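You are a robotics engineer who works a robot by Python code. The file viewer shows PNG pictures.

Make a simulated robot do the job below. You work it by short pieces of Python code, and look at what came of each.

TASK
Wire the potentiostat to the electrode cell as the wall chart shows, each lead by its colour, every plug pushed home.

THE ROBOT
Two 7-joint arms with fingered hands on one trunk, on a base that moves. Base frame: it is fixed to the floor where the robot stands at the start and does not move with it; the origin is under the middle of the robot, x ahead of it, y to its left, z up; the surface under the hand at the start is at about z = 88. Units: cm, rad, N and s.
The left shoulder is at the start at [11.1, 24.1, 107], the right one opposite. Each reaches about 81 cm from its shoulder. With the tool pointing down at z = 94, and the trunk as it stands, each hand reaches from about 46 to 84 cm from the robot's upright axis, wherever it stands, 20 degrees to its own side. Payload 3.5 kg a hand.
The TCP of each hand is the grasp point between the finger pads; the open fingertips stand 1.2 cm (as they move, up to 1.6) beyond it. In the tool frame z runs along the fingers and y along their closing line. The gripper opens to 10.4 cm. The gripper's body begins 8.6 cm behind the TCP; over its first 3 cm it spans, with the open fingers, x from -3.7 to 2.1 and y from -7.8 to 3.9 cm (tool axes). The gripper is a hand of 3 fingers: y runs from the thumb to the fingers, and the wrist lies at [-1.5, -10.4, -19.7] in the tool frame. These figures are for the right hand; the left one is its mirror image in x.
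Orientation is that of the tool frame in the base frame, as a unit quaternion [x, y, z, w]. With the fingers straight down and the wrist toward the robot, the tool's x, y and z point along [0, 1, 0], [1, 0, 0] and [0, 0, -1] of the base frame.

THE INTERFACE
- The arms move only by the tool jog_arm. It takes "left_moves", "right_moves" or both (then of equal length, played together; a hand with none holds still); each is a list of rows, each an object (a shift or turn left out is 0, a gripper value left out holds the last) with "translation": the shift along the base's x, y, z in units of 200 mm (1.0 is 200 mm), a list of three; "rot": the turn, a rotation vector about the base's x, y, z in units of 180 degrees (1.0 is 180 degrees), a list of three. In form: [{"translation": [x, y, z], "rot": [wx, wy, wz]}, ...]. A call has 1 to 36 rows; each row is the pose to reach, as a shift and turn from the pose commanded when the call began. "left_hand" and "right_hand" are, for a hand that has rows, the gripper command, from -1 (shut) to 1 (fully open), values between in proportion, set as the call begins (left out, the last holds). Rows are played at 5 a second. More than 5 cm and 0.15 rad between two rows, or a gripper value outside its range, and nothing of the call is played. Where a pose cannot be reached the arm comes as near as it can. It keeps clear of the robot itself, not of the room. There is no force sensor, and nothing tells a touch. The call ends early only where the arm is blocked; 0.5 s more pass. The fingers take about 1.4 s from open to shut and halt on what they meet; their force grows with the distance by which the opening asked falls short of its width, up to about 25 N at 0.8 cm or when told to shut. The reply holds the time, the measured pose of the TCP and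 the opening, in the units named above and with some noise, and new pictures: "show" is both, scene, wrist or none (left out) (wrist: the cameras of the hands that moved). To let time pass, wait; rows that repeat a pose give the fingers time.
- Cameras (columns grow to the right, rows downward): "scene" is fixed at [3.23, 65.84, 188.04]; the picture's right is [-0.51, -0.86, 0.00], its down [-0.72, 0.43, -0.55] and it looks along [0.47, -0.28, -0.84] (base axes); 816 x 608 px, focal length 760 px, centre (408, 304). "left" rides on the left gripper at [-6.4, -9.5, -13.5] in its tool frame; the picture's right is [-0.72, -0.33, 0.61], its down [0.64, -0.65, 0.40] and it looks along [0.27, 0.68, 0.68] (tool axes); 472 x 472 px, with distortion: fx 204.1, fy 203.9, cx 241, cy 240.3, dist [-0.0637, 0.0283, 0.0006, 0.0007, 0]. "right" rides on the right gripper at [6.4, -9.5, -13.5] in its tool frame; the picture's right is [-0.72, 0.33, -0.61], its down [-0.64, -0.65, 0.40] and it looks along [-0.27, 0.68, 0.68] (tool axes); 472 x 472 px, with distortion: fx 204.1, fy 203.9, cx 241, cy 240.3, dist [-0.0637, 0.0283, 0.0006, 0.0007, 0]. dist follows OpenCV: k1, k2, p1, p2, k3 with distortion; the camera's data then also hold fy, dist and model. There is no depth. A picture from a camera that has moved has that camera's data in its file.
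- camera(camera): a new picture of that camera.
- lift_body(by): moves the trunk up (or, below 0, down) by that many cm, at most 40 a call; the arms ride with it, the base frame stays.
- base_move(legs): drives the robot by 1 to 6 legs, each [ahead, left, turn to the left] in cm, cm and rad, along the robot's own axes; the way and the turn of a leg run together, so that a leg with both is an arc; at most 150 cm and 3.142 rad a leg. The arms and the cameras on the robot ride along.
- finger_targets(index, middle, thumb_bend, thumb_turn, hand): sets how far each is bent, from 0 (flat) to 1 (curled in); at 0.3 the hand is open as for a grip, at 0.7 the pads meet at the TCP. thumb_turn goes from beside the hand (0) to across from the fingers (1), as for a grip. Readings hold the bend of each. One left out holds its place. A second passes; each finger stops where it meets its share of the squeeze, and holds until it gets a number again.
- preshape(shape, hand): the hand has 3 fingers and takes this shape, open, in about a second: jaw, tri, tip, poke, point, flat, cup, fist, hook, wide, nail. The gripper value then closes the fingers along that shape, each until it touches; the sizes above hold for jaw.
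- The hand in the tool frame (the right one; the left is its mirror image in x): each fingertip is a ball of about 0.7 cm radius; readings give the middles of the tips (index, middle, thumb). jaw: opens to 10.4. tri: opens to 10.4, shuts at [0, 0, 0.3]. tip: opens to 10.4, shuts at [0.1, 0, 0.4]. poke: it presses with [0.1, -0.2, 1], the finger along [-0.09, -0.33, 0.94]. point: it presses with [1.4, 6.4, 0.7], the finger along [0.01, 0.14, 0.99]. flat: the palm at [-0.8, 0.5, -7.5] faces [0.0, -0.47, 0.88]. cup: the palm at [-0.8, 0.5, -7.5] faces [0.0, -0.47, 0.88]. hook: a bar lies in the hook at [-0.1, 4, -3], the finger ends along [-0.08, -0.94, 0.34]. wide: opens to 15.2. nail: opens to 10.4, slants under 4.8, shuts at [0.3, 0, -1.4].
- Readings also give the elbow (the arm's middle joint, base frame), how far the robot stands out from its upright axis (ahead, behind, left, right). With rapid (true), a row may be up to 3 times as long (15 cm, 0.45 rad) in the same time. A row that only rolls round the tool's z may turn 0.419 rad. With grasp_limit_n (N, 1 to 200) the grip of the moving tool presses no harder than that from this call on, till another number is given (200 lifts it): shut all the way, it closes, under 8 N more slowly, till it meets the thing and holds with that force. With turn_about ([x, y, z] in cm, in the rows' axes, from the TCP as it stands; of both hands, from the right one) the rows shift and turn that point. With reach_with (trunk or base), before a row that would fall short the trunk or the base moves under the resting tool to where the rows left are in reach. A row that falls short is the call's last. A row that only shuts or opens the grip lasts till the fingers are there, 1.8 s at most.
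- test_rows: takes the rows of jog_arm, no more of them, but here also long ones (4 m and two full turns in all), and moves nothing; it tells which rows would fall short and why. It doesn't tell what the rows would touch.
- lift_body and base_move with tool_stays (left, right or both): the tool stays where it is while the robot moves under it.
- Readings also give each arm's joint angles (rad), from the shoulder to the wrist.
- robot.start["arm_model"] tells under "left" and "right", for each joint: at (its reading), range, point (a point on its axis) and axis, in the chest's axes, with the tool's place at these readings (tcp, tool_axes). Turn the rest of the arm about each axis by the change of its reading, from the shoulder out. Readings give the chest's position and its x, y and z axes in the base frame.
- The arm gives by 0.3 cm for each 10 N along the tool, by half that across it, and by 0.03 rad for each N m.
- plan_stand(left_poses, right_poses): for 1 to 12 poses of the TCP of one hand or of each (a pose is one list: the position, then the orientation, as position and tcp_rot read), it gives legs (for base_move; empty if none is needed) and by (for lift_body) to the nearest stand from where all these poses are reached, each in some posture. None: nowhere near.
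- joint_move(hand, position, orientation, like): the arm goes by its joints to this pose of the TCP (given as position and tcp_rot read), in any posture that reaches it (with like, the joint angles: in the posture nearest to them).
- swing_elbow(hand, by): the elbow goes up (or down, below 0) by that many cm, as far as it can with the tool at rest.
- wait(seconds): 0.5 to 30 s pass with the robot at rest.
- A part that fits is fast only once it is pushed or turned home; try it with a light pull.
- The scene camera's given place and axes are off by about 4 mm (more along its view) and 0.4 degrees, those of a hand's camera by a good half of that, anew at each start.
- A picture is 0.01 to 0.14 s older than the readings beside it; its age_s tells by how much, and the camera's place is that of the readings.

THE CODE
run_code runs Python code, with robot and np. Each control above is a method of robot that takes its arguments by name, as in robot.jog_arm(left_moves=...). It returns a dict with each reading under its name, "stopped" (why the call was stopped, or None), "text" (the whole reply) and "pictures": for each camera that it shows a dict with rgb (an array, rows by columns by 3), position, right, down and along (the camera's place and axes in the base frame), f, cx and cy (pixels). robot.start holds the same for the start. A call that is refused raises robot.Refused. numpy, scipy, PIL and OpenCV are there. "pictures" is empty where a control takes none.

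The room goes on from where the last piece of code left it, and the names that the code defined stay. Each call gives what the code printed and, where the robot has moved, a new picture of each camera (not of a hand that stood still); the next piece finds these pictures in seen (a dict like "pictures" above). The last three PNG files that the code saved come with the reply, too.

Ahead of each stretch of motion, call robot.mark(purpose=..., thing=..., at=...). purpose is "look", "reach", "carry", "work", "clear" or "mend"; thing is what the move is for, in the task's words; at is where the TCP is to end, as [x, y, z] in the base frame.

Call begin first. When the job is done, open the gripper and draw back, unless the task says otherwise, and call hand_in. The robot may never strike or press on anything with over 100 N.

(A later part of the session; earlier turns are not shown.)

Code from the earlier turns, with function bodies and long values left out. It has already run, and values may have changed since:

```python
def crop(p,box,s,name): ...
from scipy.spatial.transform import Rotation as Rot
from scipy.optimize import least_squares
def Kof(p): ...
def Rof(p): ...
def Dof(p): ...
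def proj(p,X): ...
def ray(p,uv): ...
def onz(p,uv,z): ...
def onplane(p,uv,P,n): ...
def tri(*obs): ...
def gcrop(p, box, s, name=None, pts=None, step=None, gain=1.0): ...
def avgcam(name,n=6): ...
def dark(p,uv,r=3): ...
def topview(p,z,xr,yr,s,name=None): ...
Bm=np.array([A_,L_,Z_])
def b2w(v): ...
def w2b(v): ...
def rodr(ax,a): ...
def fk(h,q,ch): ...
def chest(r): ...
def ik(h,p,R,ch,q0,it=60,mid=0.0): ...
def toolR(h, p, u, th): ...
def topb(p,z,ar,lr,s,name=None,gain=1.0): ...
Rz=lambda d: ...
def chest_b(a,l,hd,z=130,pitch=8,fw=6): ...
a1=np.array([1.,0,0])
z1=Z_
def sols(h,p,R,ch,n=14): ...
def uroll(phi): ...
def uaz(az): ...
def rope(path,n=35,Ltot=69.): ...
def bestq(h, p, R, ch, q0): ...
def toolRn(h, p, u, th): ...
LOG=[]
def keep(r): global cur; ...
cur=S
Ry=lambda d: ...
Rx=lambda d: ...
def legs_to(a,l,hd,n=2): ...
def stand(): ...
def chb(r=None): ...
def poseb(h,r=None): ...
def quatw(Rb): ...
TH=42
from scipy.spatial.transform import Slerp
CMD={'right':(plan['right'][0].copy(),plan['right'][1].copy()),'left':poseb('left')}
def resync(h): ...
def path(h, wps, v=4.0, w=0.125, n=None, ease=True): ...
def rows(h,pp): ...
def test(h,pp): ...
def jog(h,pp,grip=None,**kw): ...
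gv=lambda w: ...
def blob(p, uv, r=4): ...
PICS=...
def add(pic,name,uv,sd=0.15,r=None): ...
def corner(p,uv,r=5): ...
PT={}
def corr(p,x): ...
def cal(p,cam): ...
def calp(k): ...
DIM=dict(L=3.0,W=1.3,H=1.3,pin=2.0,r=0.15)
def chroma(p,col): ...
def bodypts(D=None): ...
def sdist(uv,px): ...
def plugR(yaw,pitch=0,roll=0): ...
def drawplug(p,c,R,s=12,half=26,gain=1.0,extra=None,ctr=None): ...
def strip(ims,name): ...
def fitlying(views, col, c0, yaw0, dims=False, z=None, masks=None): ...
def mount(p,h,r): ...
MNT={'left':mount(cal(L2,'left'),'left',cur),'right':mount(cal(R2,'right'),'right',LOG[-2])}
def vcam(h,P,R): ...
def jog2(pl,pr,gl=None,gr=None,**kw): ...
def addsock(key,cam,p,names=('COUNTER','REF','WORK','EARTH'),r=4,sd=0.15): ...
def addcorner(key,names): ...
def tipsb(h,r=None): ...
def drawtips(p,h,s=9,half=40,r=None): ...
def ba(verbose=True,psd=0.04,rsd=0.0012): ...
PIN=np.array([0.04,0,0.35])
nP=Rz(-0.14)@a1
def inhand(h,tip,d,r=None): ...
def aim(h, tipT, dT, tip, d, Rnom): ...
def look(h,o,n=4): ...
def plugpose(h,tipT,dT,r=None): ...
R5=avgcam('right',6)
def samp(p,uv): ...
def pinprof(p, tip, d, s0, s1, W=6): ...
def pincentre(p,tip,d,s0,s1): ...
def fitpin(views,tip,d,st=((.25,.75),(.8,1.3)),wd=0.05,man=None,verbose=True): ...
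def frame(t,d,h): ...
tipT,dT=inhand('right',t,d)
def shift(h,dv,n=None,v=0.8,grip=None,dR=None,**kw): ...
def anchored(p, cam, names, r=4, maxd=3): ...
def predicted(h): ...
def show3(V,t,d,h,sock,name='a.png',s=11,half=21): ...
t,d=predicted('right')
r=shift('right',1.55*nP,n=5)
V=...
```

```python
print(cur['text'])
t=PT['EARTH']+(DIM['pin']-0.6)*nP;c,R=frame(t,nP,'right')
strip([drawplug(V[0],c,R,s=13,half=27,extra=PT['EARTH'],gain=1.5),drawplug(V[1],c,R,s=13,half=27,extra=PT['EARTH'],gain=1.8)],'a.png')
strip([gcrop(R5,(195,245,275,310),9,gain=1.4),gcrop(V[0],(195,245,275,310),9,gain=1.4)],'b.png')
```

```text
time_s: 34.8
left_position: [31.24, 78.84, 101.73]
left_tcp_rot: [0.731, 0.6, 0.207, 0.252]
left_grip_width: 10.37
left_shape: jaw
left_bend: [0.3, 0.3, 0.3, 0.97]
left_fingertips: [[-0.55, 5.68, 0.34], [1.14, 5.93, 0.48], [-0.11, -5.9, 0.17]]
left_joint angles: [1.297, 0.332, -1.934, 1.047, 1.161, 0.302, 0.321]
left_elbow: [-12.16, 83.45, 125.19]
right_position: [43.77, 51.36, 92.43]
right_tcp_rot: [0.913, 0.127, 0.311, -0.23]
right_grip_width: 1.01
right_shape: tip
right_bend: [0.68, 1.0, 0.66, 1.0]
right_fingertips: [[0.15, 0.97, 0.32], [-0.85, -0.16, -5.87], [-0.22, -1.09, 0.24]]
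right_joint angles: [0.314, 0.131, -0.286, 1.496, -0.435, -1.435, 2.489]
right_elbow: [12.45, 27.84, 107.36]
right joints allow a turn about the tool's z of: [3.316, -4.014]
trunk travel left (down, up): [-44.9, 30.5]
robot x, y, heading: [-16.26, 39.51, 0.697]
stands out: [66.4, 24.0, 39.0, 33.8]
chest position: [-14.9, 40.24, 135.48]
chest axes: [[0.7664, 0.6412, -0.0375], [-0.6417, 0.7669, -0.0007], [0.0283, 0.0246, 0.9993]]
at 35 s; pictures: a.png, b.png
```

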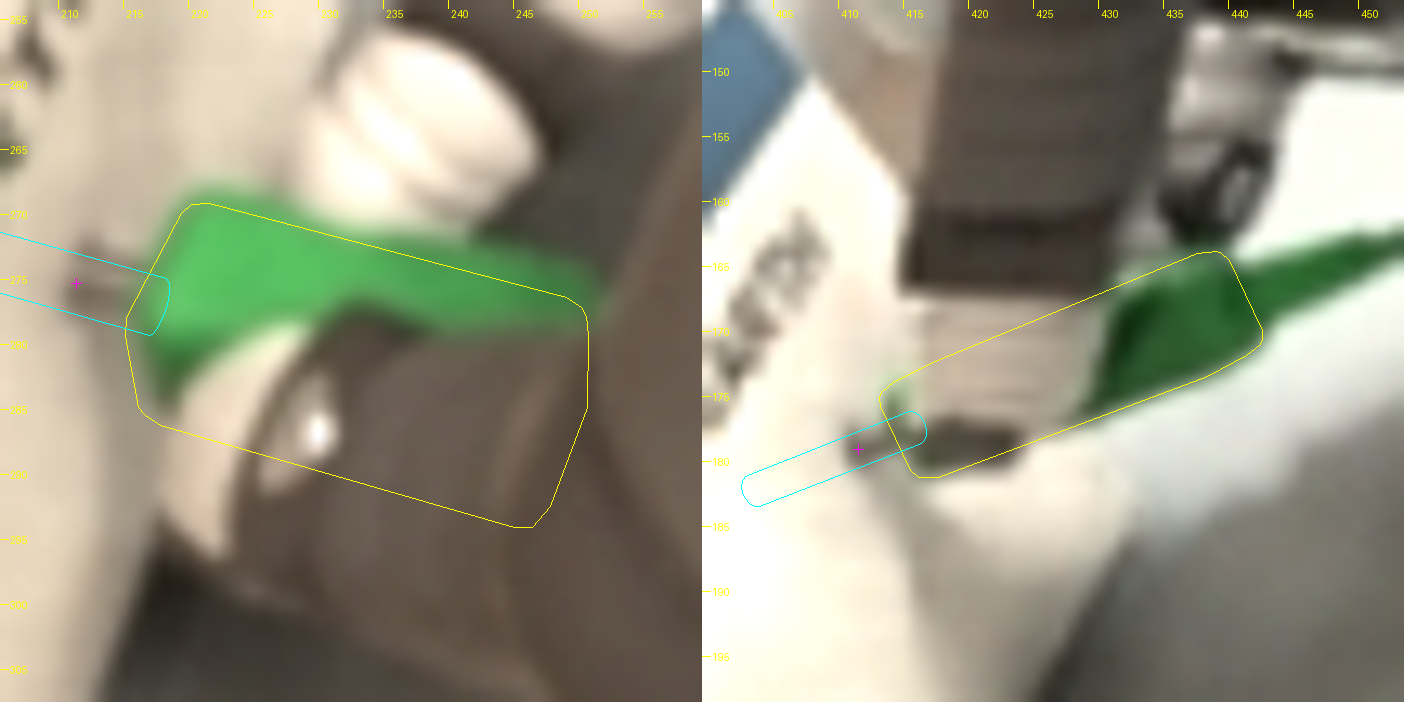

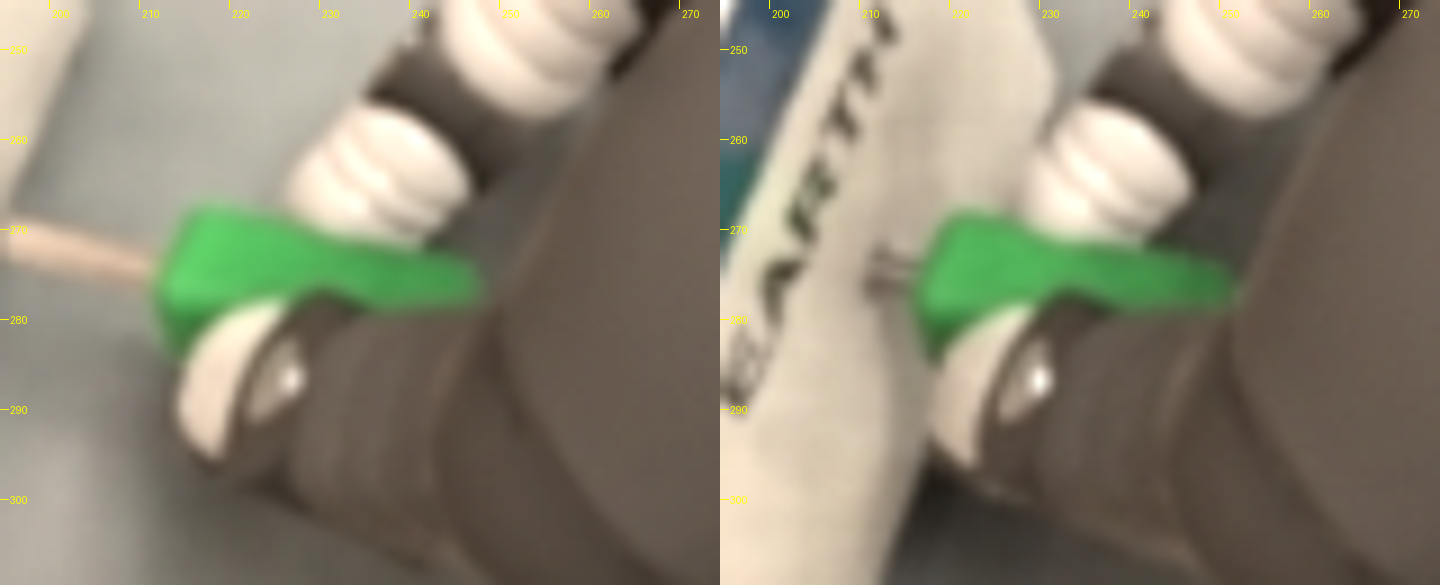

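```python
r=shift('right',0.75*nP+[0,.17,-.1],n=4);print(r['right_fingertips'],r['chest position'])
V=[anchored(avgcam('right',3),'right',['WORK','REF'],r=6,maxd=6),anchored(avgcam('left',3),'left',['COUNTER','REF','WORK'],r=3),cal(avgcam('scene',2),'scene')]
t=PT['EARTH']+(DIM['pin'])*nP;c,R=frame(t,nP,'right')
strip([drawplug(V[0],c,R,s=13,half=27,extra=PT['EARTH'],gain=1.4),drawplug(V[1],c,R,s=13,half=27,extra=PT['EARTH'],gain=1.6)],'a.png')
```

```text
right t 36.1 at [61.28 29.47 92.51] err [-0.93 -0.02  0.27] rot err deg [-0.18  0.31 -0.18] grip 1.01 q [0.337, 0.126, -0.283, 1.463, -0.436, -1.424, 2.491] elbow [ 23.44  20.87 107.49]
[[0.15, 0.97, 0.32], [-0.85, -0.16, -5.87], [-0.44, -1.06, 0.12]] [-14.95, 40.21, 135.48]
right anchor [('WORK', [-1.9, 0.2]), ('REF', [-2.6, 1.1])] res 0.6
left anchor [('COUNTER', [-0.8, 1.1]), ('REF', [-0.8, 1.2]), ('WORK', [-0.9, 1.2])] res 0.4
at 36 s; pictures: scene, right, a.png
```

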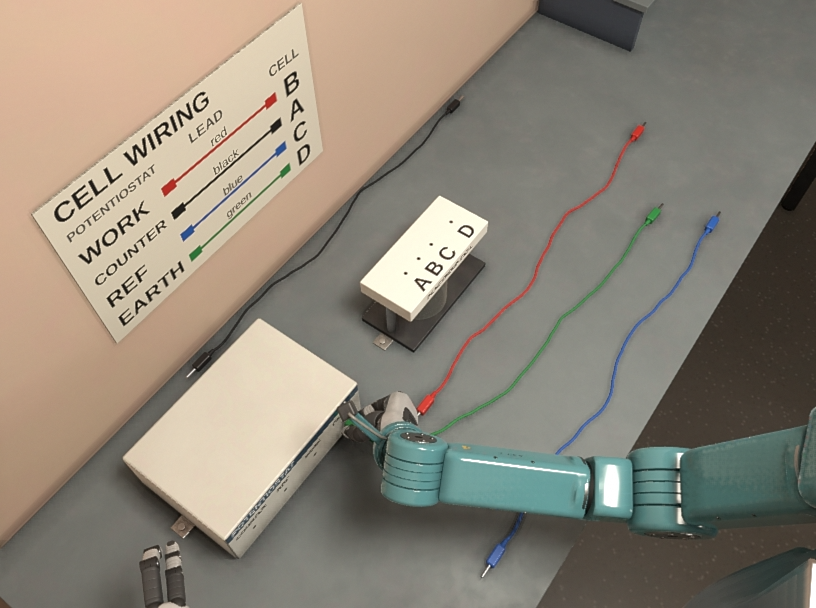

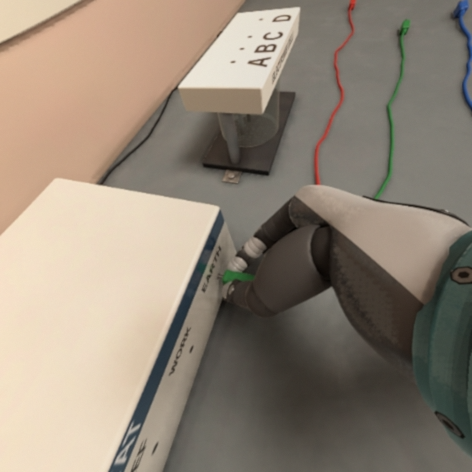

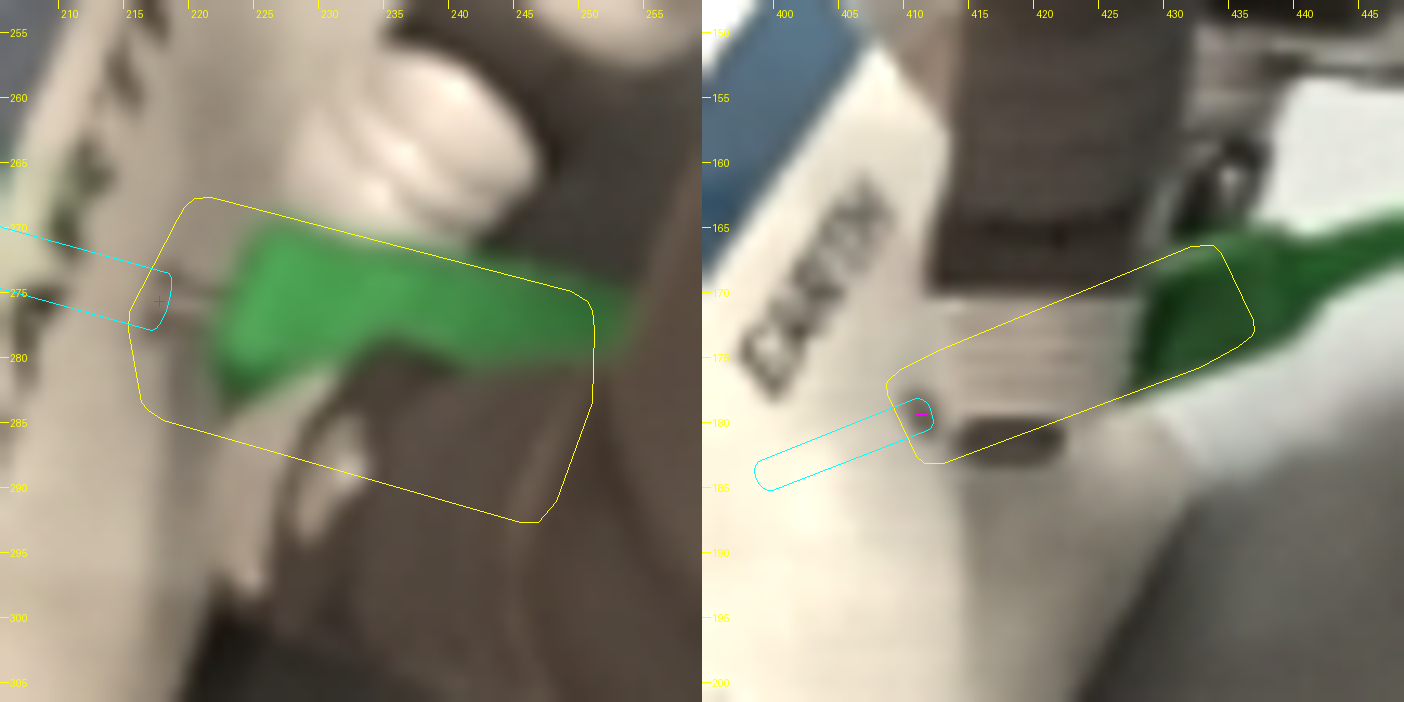

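```python
def views_pot(anch=('WORK','REF'),anl=('COUNTER','REF','WORK')):
    return [anchored(avgcam('right',3),'right',anch,r=6,maxd=6),anchored(avgcam('left',3),'left',anl,r=3)]
def gapshow(V,sock,gap,name,h='right',n=None,s=13,half=27):
    n=nP if n is None else n;c,R=frame(PT[sock]+(DIM['pin']-gap)*n,n,h)
    strip([drawplug(v,c,R,s=s,half=half,extra=PT[sock],gain=1.4) for v in V],name)
r=shift('right',-1.2*nP,n=4);print(r['right_fingertips'],w2b(r['chest position']))
V=views_pot();gapshow(V,'EARTH',0.6,'a.png')
```

```text
right t 37.2 at [61.14 29.54 92.46] err [0.14 0.04 0.22] rot err deg [-0.11 -0.25 -0.08] grip 0.96 q [0.316, 0.126, -0.283, 1.491, -0.449, -1.422, 2.494] elbow [ 22.64  20.36 107.38]
[[0.15, 0.97, 0.32], [-0.85, -0.16, -5.87], [-0.25, -1.12, 0.19]] [  2.78  42.72 135.49]
right anchor [('WORK', [-0.5, 1.2]), ('REF', [-1.0, 2.0])] res 0.3
left anchor [('COUNTER', [-0.7, 0.7]), ('REF', [-0.7, 0.7]), ('WORK', [-0.8, 0.7])] res 0.3
at 37 s; pictures: scene, a.png
```

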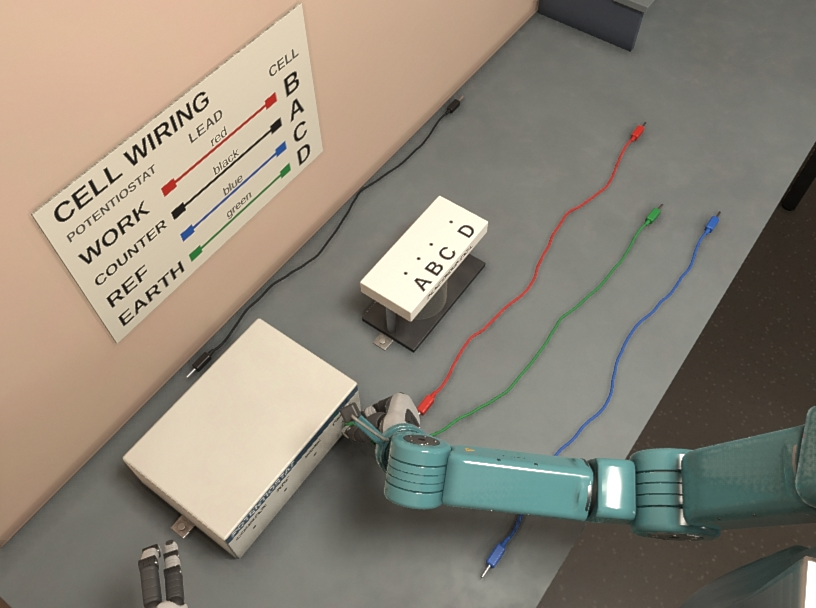

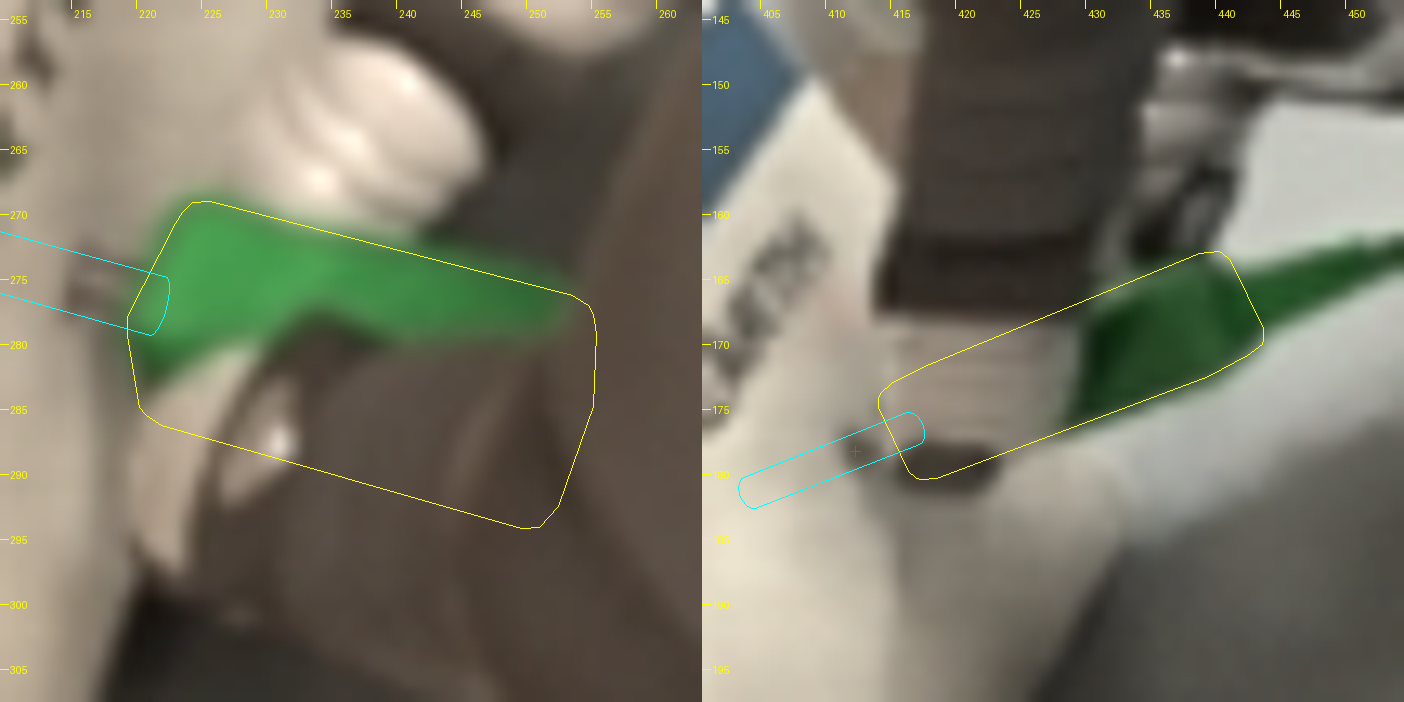

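```python
r=shift('right',-0.25*nP,n=2);print(r['right_fingertips'],w2b(r['chest position']))
V=views_pot();gapshow(V,'EARTH',0.6,'a.png')
```

```text
right t 38.0 at [61.03 29.49 92.38] err [ 0.28 -0.01  0.14] rot err deg [-0.11 -0.25 -0.08] grip 0.95 q [0.311, 0.126, -0.283, 1.497, -0.452, -1.424, 2.494] elbow [ 22.22  20.5  107.25]
[[0.15, 0.97, 0.32], [-0.85, -0.16, -5.87], [-0.25, -1.12, 0.19]] [  2.91  42.8  135.48]
right anchor [('WORK', [1.3, -0.3]), ('REF', [1.5, -0.4])] res 0.6
left anchor [('COUNTER', [-0.7, 0.7]), ('REF', [-0.7, 0.7]), ('WORK', [-0.7, 0.7])] res 0.3
at 38 s; pictures: scene, a.png
```

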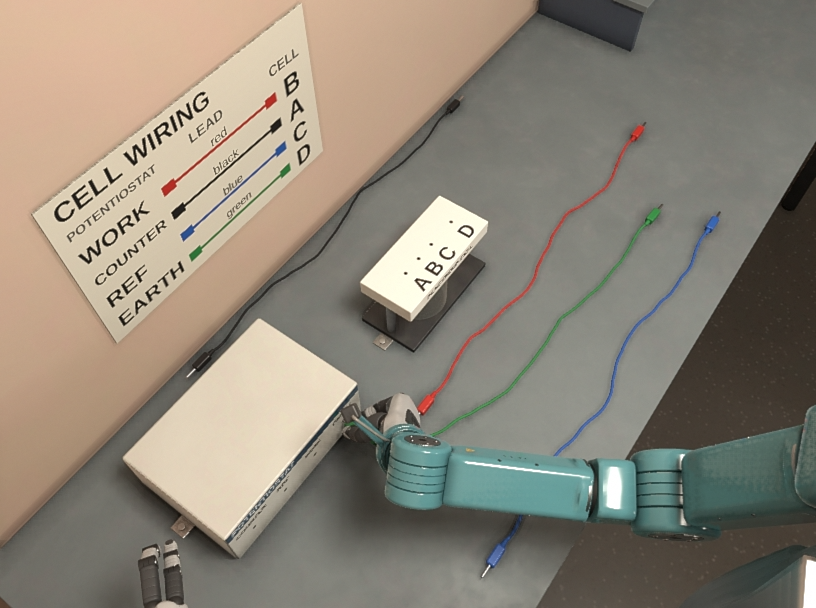

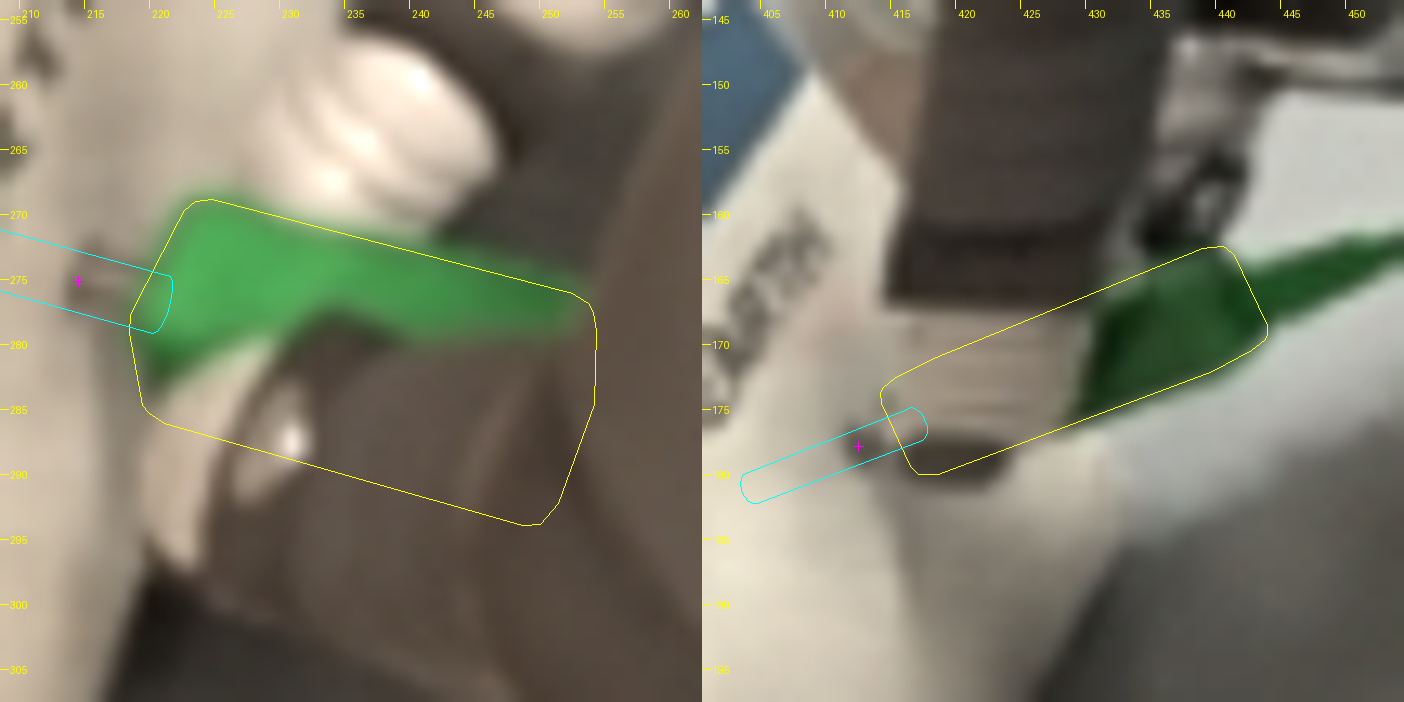

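```python
pr=avgcam('right',2);m=mount(cal(pr,'right'),'right',cur);print(m[0])
for k,rr in [('R5',[x for x in LOG if abs(x['time_s']-30.7)<.06][0])]: print(mount(cal(PICS[k][1],'right'),'right',rr)[0])
MNT['right']=m
def handfrom(v,h):
    Rc=Rof(v)@Bm.T;R=Rc.T@MNT[h][1];return w2b(v['position'])-R@MNT[h][0],R
P,R=handfrom(V[0],'right');print(P,poseb('right')[0],CMD['right'][0]);print('pinch vs socket',P+R@np.array(cur['right_fingertips'])[[0,2]].mean(0)-PT['EARTH'])
robot.mark(purpose='work',thing='green plug in EARTH, press again to be sure it is home',at=b2w(CMD['right'][0]).tolist())
r=shift('right',0.25*nP,n=2,grip=gv(2.3))
r=shift('right',-0.85*nP,n=3)
V=views_pot();P,R=handfrom(V[0],'right');print(r['right_fingertips'],'pinch vs socket',P+R@PIN-PT['EARTH'],'by reading',poseb('right')[0]+R@PIN-PT['EARTH']);gapshow(V,'EARTH',0.6,'a.png')
```

```text
[  6.    -9.39 -13.29]
[  6.   -9.4 -13.3]
[61.12 29.53 92.39] [61.03 29.49 92.38] [60.76 29.49 92.24]
pinch vs socket [-1.47  0.02  0.28]
right t 38.9 at [61.06 29.59 92.36] err [0.05 0.1  0.12] rot err deg [-0.14 -0.12  0.04] grip 1.78 q [0.318, 0.138, -0.302, 1.489, -0.435, -1.428, 2.508] elbow [ 22.39  20.26 107.6 ]
right t 40.1 at [60.05 29.47 92.36] err [-0.1  -0.02  0.12] rot err deg [-0.14 -0.12  0.04] grip 2.41 q [0.291, 0.14, -0.302, 1.527, -0.442, -1.44, 2.508] elbow [ 21.95  19.94 106.73]
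right anchor [('WORK', [-0.2, 1.3]), ('REF', [-0.4, 1.7])] res 0.5
left anchor [('COUNTER', [-0.7, 0.7]), ('REF', [-0.8, 0.7]), ('WORK', [-0.8, 0.7])] res 0.3
[[0.0, 1.85, 0.39], [-0.93, -0.4, -4.84], [0.02, -2.01, 0.27]] pinch vs socket [-2.13 -0.    0.04] by reading [-2.41 -0.11  0.21]
at 40 s; pictures: scene, right, a.png
```

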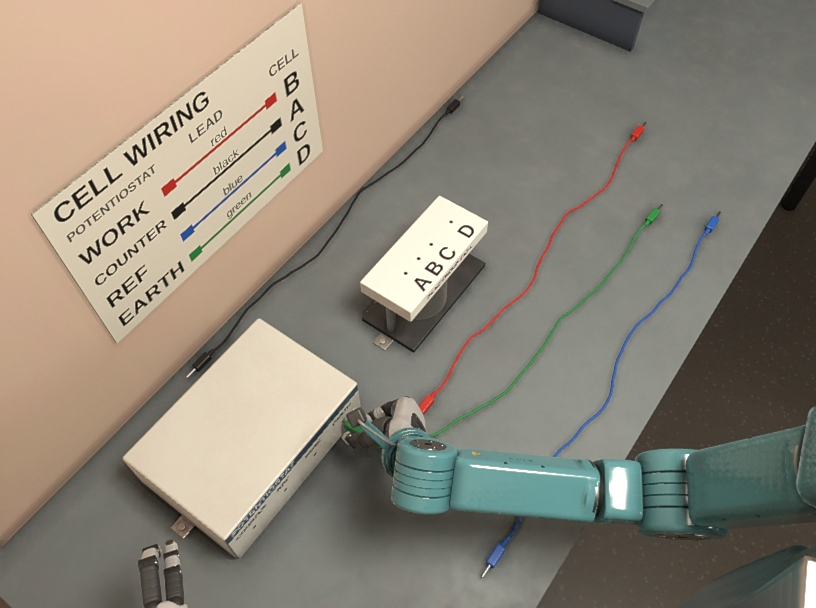

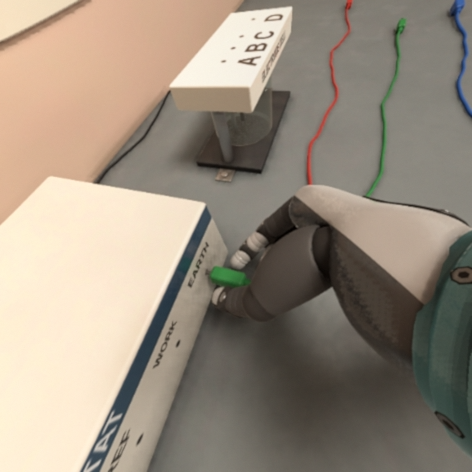

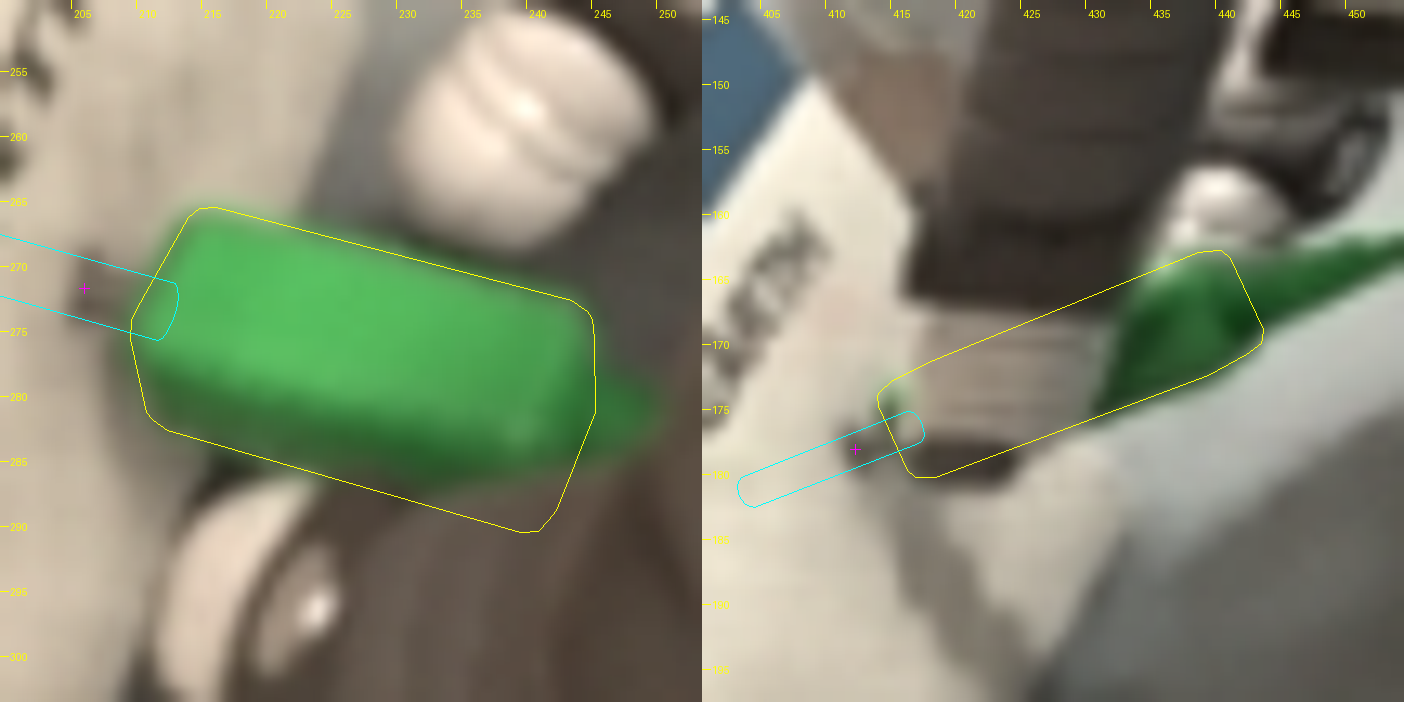

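```python
r=shift('right',-0.15*nP,n=1,grip=-1)
r=jog('right',[CMD['right']]*2)
r=shift('right',0.95*nP+[0,0,-.08],n=5);print(r['right_fingertips'],w2b(r['chest position']))
V=views_pot();P,R=handfrom(V[0],'right');print(P);gapshow(V,'EARTH',0.6,'a.png')
```

```text
right t 40.8 at [60.01 29.54 92.33] err [0.   0.05 0.09] rot err deg [-0.14 -0.12  0.04] grip 0.86 q [0.291, 0.138, -0.304, 1.527, -0.443, -1.442, 2.508] elbow [ 22.09  20.12 107.16]
right t 41.8 at [60.04 29.54 92.33] err [0.04 0.05 0.09] rot err deg [-0.14 -0.12  0.04] grip 0.83 q [0.291, 0.138, -0.304, 1.527, -0.443, -1.442, 2.508] elbow [ 22.09  20.12 107.16]
right t 43.1 at [60.37 29.52 92.17] err [-0.58  0.03  0.01] rot err deg [-0.16  0.26  0.07] grip 0.83 q [0.304, 0.136, -0.298, 1.508, -0.438, -1.436, 2.503] elbow [ 22.36  20.22 107.19]
[[0.16, 1.01, 0.42], [-0.78, -0.25, -5.95], [-0.26, -1.12, 0.25]] [  2.6   42.87 135.5 ]
right anchor [('WORK', [-0.6, 0.2]), ('REF', [-0.8, 0.5])] res 0.1
left anchor [('COUNTER', [-0.4, -0.4]), ('REF', [-0.4, -0.2]), ('WORK', [-0.4, -0.2])] res 0.5
[60.48 29.6  92.14]
at 43 s; pictures: scene, right, a.png
```

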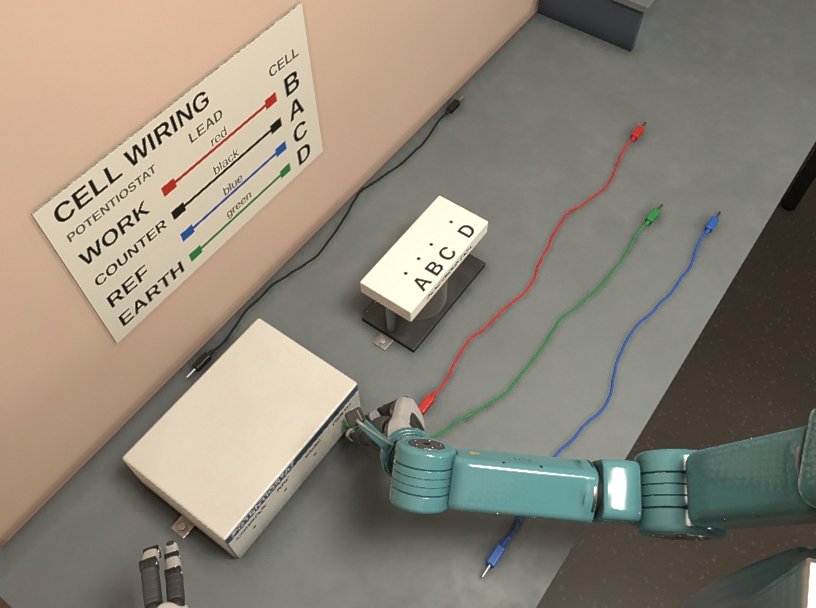

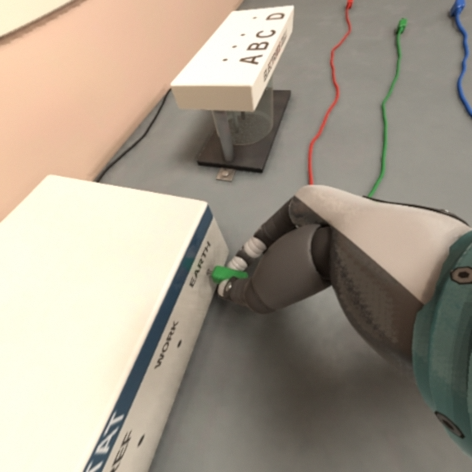

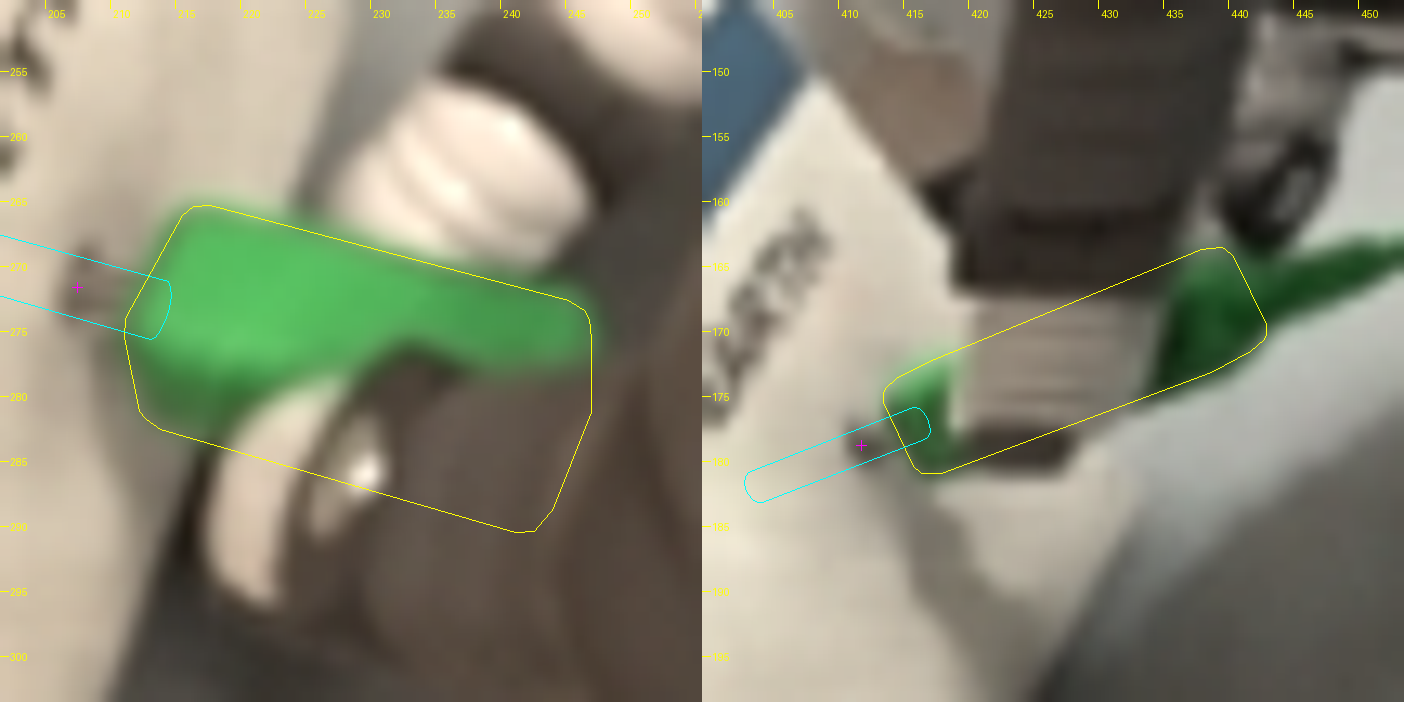

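```python
GAP=0.6
sc7=avgcam('scene',4);vs=cal(sc7,'scene')
print('cell top',[w2b(onz(vs,uv,99.05)).round(1).tolist() for uv in [(440,196),(488,221.5),(411,313),(360.5,282)]])
print('cell base',[w2b(onz(vs,uv,88.6)).round(1).tolist() for uv in [(485.5,264),(414,349),(362.5,318)]])
print('pot top',[w2b(onz(vs,uv,97.9)).round(1).tolist() for uv in [(259,318),(357,383),(223.5,539.5),(122.5,459.5)]])
ZP=88.64
cR,RR,_,yaw,e=fitlying([calp('sc'),calp('L0')],'red',w2b(onz(vs,(425,404.5),ZP)),90,z=ZP);print(cR,yaw,e)
cB,RB,_,yaw,e=fitlying([vs,calp('L0')],'blue',w2b(onz(vs,(495,556),ZP)),90,z=ZP);print(cB,yaw,e)
strip([drawplug(vs,cR,RR,s=10,half=24),drawplug(calp('L0'),cR,RR,s=10,half=24),drawplug(vs,cB,RB,s=10,half=24)],'a.png')
```

```text
cell top [[71.3, -6.2, 99.0], [62.6, -6.2, 99.0], [62.5, 13.7, 99.0], [71.4, 13.6, 99.0]]
cell base [[62.0, -6.2, 88.6], [62.3, 13.3, 88.6], [72.0, 13.4, 88.6]]
pot top [[79.8, 26.1, 97.9], [62.4, 26.2, 97.9], [62.6, 51.6, 97.9], [79.8, 51.7, 97.9]]
[55.74 19.73 88.64] 90.05262052426876 0.05357322083076727
[36.13 31.98 88.64] 89.13394768612427 0.08651599353946392
at 43 s; pictures: a.png
```

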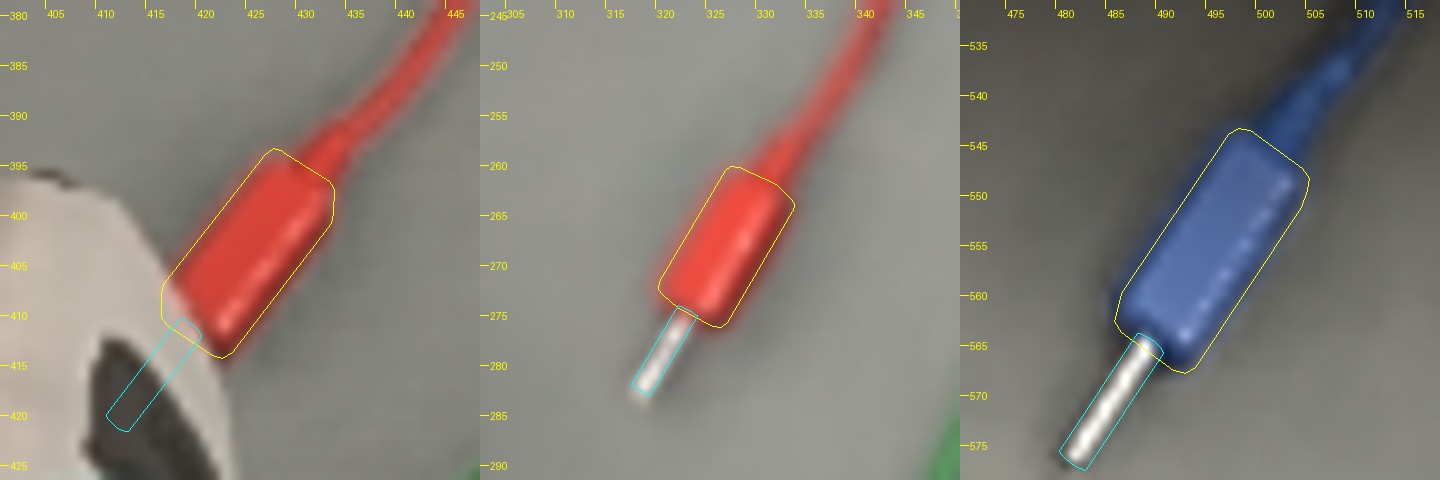

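```python
def graspose(h,c,Rp,back=0.25,th=None,cam=True,z=88.76):
    R=(toolR if cam else toolRn)(h,Rp[:,0],z1,th or TH);P=c-back*Rp[:,0];P[2]=z
    return P-R@(PIN*[1 if h=='right' else -1,1,1]),R
Pg,Rg=graspose('right',cR,RR)
P0,R0_=CMD['right'];u=uroll(20)
robot.mark(purpose='clear',thing='green plug in EARTH',at=b2w(P0-1.6*nP+3*u).tolist())
r=jog('right',[(P0-.6*nP,R0_),(P0-.85*nP,R0_),(P0-.9*nP,R0_),(P0-1.1*nP+1.0*u,R0_),(P0-1.6*nP+3*u,R0_)],grip=gv(2.8))
P0,R0_=CMD['right'];Rm=Slerp([0,1],Rot.from_matrix([R0_,Rg]))
pp=path('right',[(np.array([56.5,24,96.]),Rm(0.5).as_matrix()),(Pg+[0,0,3],Rg),(Pg,Rg,1.0)])
robot.mark(purpose='reach',thing='red lead, plug for the potentiostat',at=b2w(Pg).tolist())
r=jog('right',pp);print(r['right_fingertips'],tipsb('right'))
va=cal(avgcam('right',3),'right');vs=cal(avgcam('scene',2),'scene')
strip([drawplug(va,cR,RR,s=8,half=40),drawplug(vs,cR,RR,s=10,half=32)],'a.png')
```

```text
right t 44.5 at [59.15 28.31 94.96] err [-0.21 -0.16 -0.02] rot err deg [-0.11 -0.01  0.07] grip 2.71 q [0.265, 0.188, -0.304, 1.669, -0.401, -1.538, 2.471] elbow [ 21.8   18.23 107.29]
right t 48.7 at [55.79 19.1  89.33] err [ 0.05 -0.12  0.34] rot err deg [0.31 0.08 0.21] grip 2.78 q [0.663, 1.133, -1.433, 1.302, 0.492, 0.229, 1.698] elbow [ 27.84  -2.34 123.27]
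[[0.02, 1.96, 0.39], [-0.86, -0.38, -4.83], [-0.01, -2.37, 0.29]] [[57.75 19.39 89.05]
 [55.43 15.21 92.32]
 [53.42 19.28 89.11]]
at 49 s; pictures: scene, right, a.png
```

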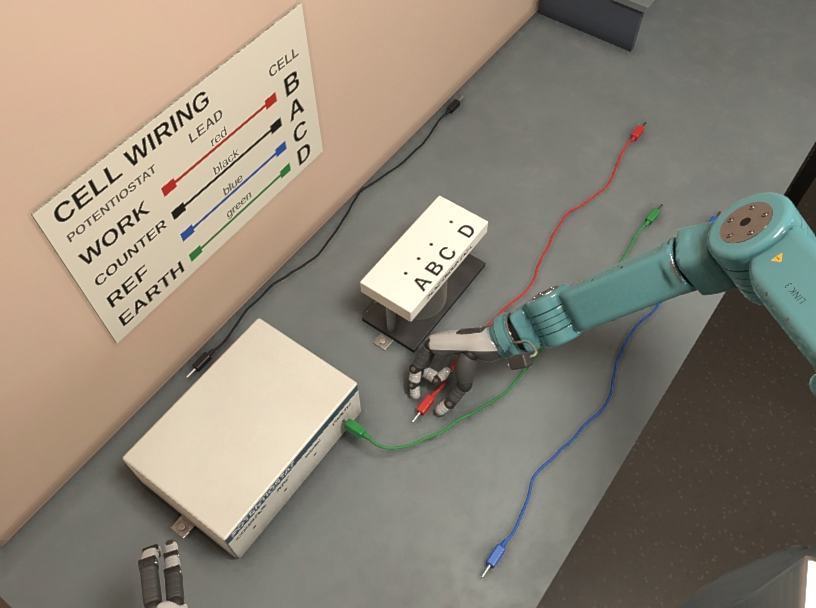

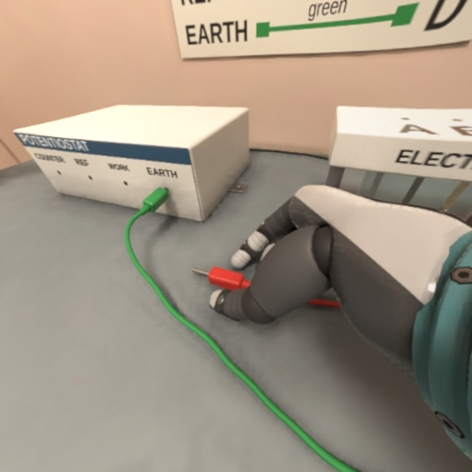

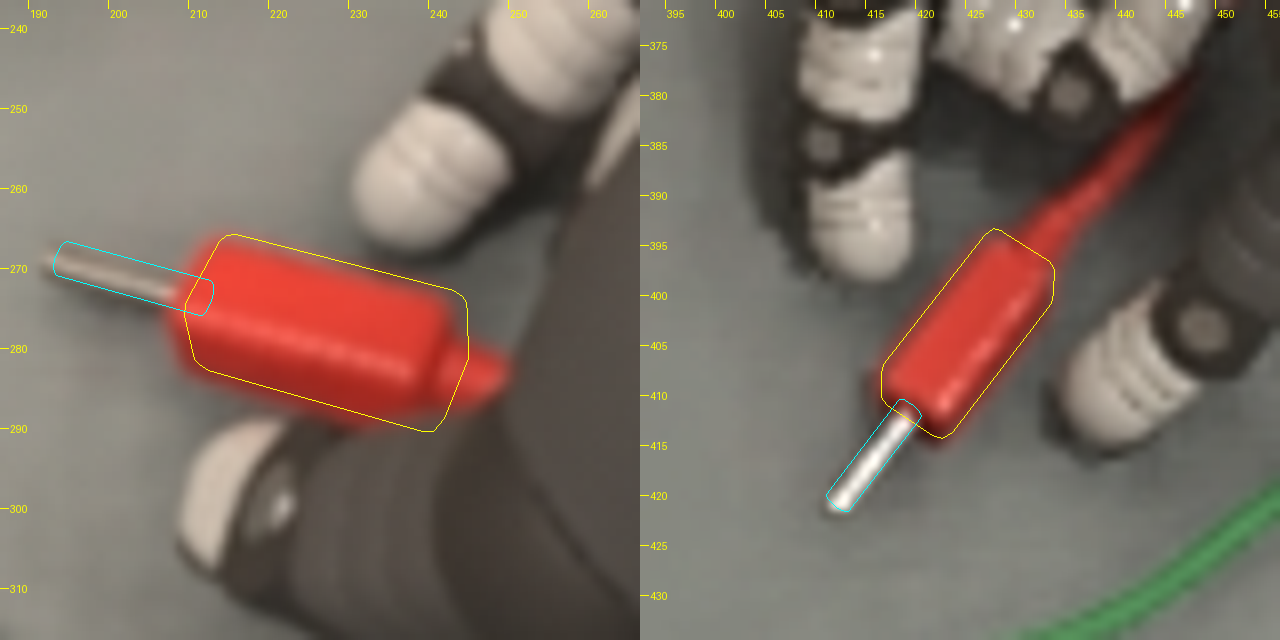

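```python
pr=avgcam('right',4);ps=avgcam('scene',3)
va=anchored(pr,'right',['COUNTER','REF','WORK','A','B'],r=3);P,R=handfrom(va,'right');print(P,poseb('right')[0],CMD['right'][0])
print('index ball by two cameras',w2b(tri((va,(238.0,260.0)),(cal(ps,'scene'),(414.7,393.3)))[0]),tri((va,(238.0,260.0)),(cal(ps,'scene'),(414.7,393.3)))[1])
c2,R2_,_,yaw,e=fitlying([va,cal(ps,'scene')],'red',cR,90,masks=[lambda px:px[:,1]<286,None]);print(c2,yaw,e)
gcrop(ps,(390,350,490,430),12,'a.png',gain=1.5)
```

```text
right anchor [('COUNTER', [0.8, 0.5]), ('REF', [0.5, 0.5]), ('WORK', [0.2, 0.5]), ('A', [-0.2, 0.3]), ('B', [-1.3, 0.1])] res 3.2
[55.59 19.33 89.14] [55.79 19.1  89.33] [55.74 19.22 88.99]
index ball by two cameras [57.78 19.44 88.95] [0.09 0.09]
[55.69 19.93 88.59] 90.81669179952269 0.08962251571436029
at 49 s; pictures: a.png
```

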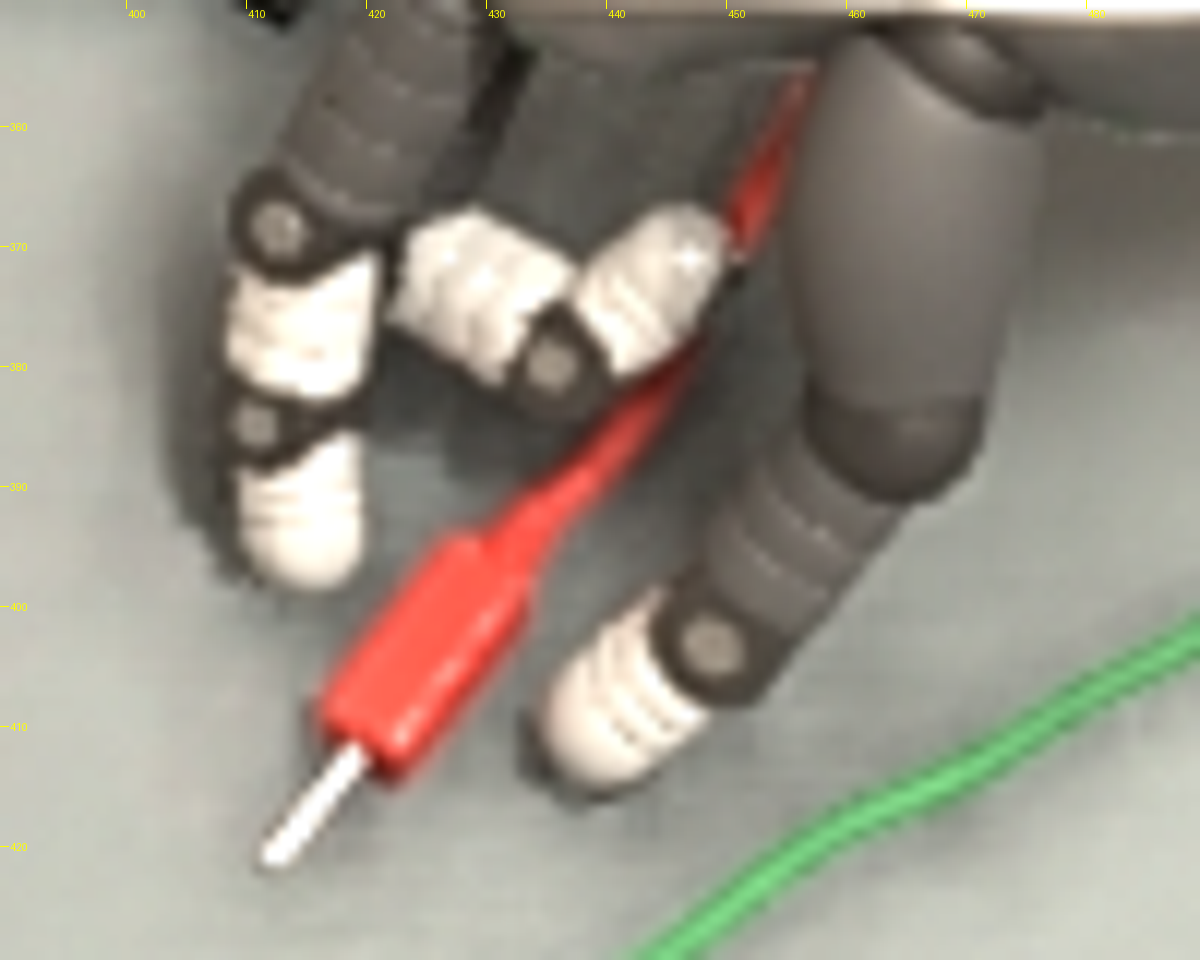

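```python
r=jog('right',path('right',[(CMD['right'][0]+[0,0.1,0.05],None)],n=1),grip=-1);print(r['right_fingertips'])
tipT=np.array([2.37+.74*.45,-0.09,2.68+.68*.45]);dT=np.array([.74,-.02,.68])
Ri=toolR('right',a1,uroll(12),TH)
def carry_pot(sock,mid,Ri,h='right'):
    P1,R1_=aim(h,tipT,dT,PT[sock]-1.9*nP,nP,Ri);P0,R0_=CMD[h];Rm=Slerp([0,1],Rot.from_matrix([R0_,R1_]))
    return path(h,[(P0+[0,0,2.2],R0_,1.1),(np.array(mid),Rm(0.6).as_matrix()),(P1+[-1,0,1.2],R1_),(P1,R1_,0.8)])
pp=carry_pot('WORK',(53.5,28,97.5),Ri);rr=test('right',pp)
if 'every row' in rr['text']:
    robot.mark(purpose='carry',thing='red lead, plug to WORK',at=b2w(pp[-1][0]).tolist())
    r=jog('right',pp);print(r['right_fingertips'])
    V=[anchored(avgcam('right',5),'right',['WORK','REF','COUNTER'],r=6,maxd=6),anchored(avgcam('left',5),'left',['COUNTER','REF','WORK'],r=3),cal(avgcam('scene',4),'scene')]
    P,R=handfrom(V[0],'right');t,d=P+R@tipT,R@dT;d/=np.linalg.norm(d);show3(V,t,d,'right','WORK',half=26,s=9)
```

```text
right t 49.3 at [55.76 19.33 89.07] err [0.02 0.01 0.03] rot err deg [-0.07  0.    0.15] grip 1.52 q [0.649, 1.134, -1.415, 1.314, 0.496, 0.213, 1.679] elbow [ 27.51  -2.09 123.19]
[[-0.03, 1.48, 0.38], [-0.86, -0.38, -4.83], [0.11, -1.74, 0.41]]
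20 rows: every row is in reach
right fingertips at the last pose, as now bent (base frame): [[38.5, 54.3, 91.7], [34.2, 53.8, 95.3], [37.3, 57.2, 92.4]]
right t 53.9 at [56.73 35.57 92.38] err [-0.1  -0.01  0.08] rot err deg [0.12 0.09 0.24] grip 0.82 q [0.323, -0.016, -0.438, 1.431, -0.677, -1.578, 2.585] elbow [ 21.42  24.96 107.28]
[[0.18, 0.97, 0.37], [-0.82, -0.12, -5.87], [0.32, -1.14, 0.34]]
right anchor [('WORK', [0.1, 1.3]), ('REF', [-0.0, 1.9]), ('COUNTER', [-0.3, 2.9])] res 0.6
left anchor [('COUNTER', [-0.1, 0.2]), ('REF', [-0.2, 0.4]), ('WORK', [-0.3, 0.5])] res 0.6
at 55 s; pictures: scene, right, a.png
```

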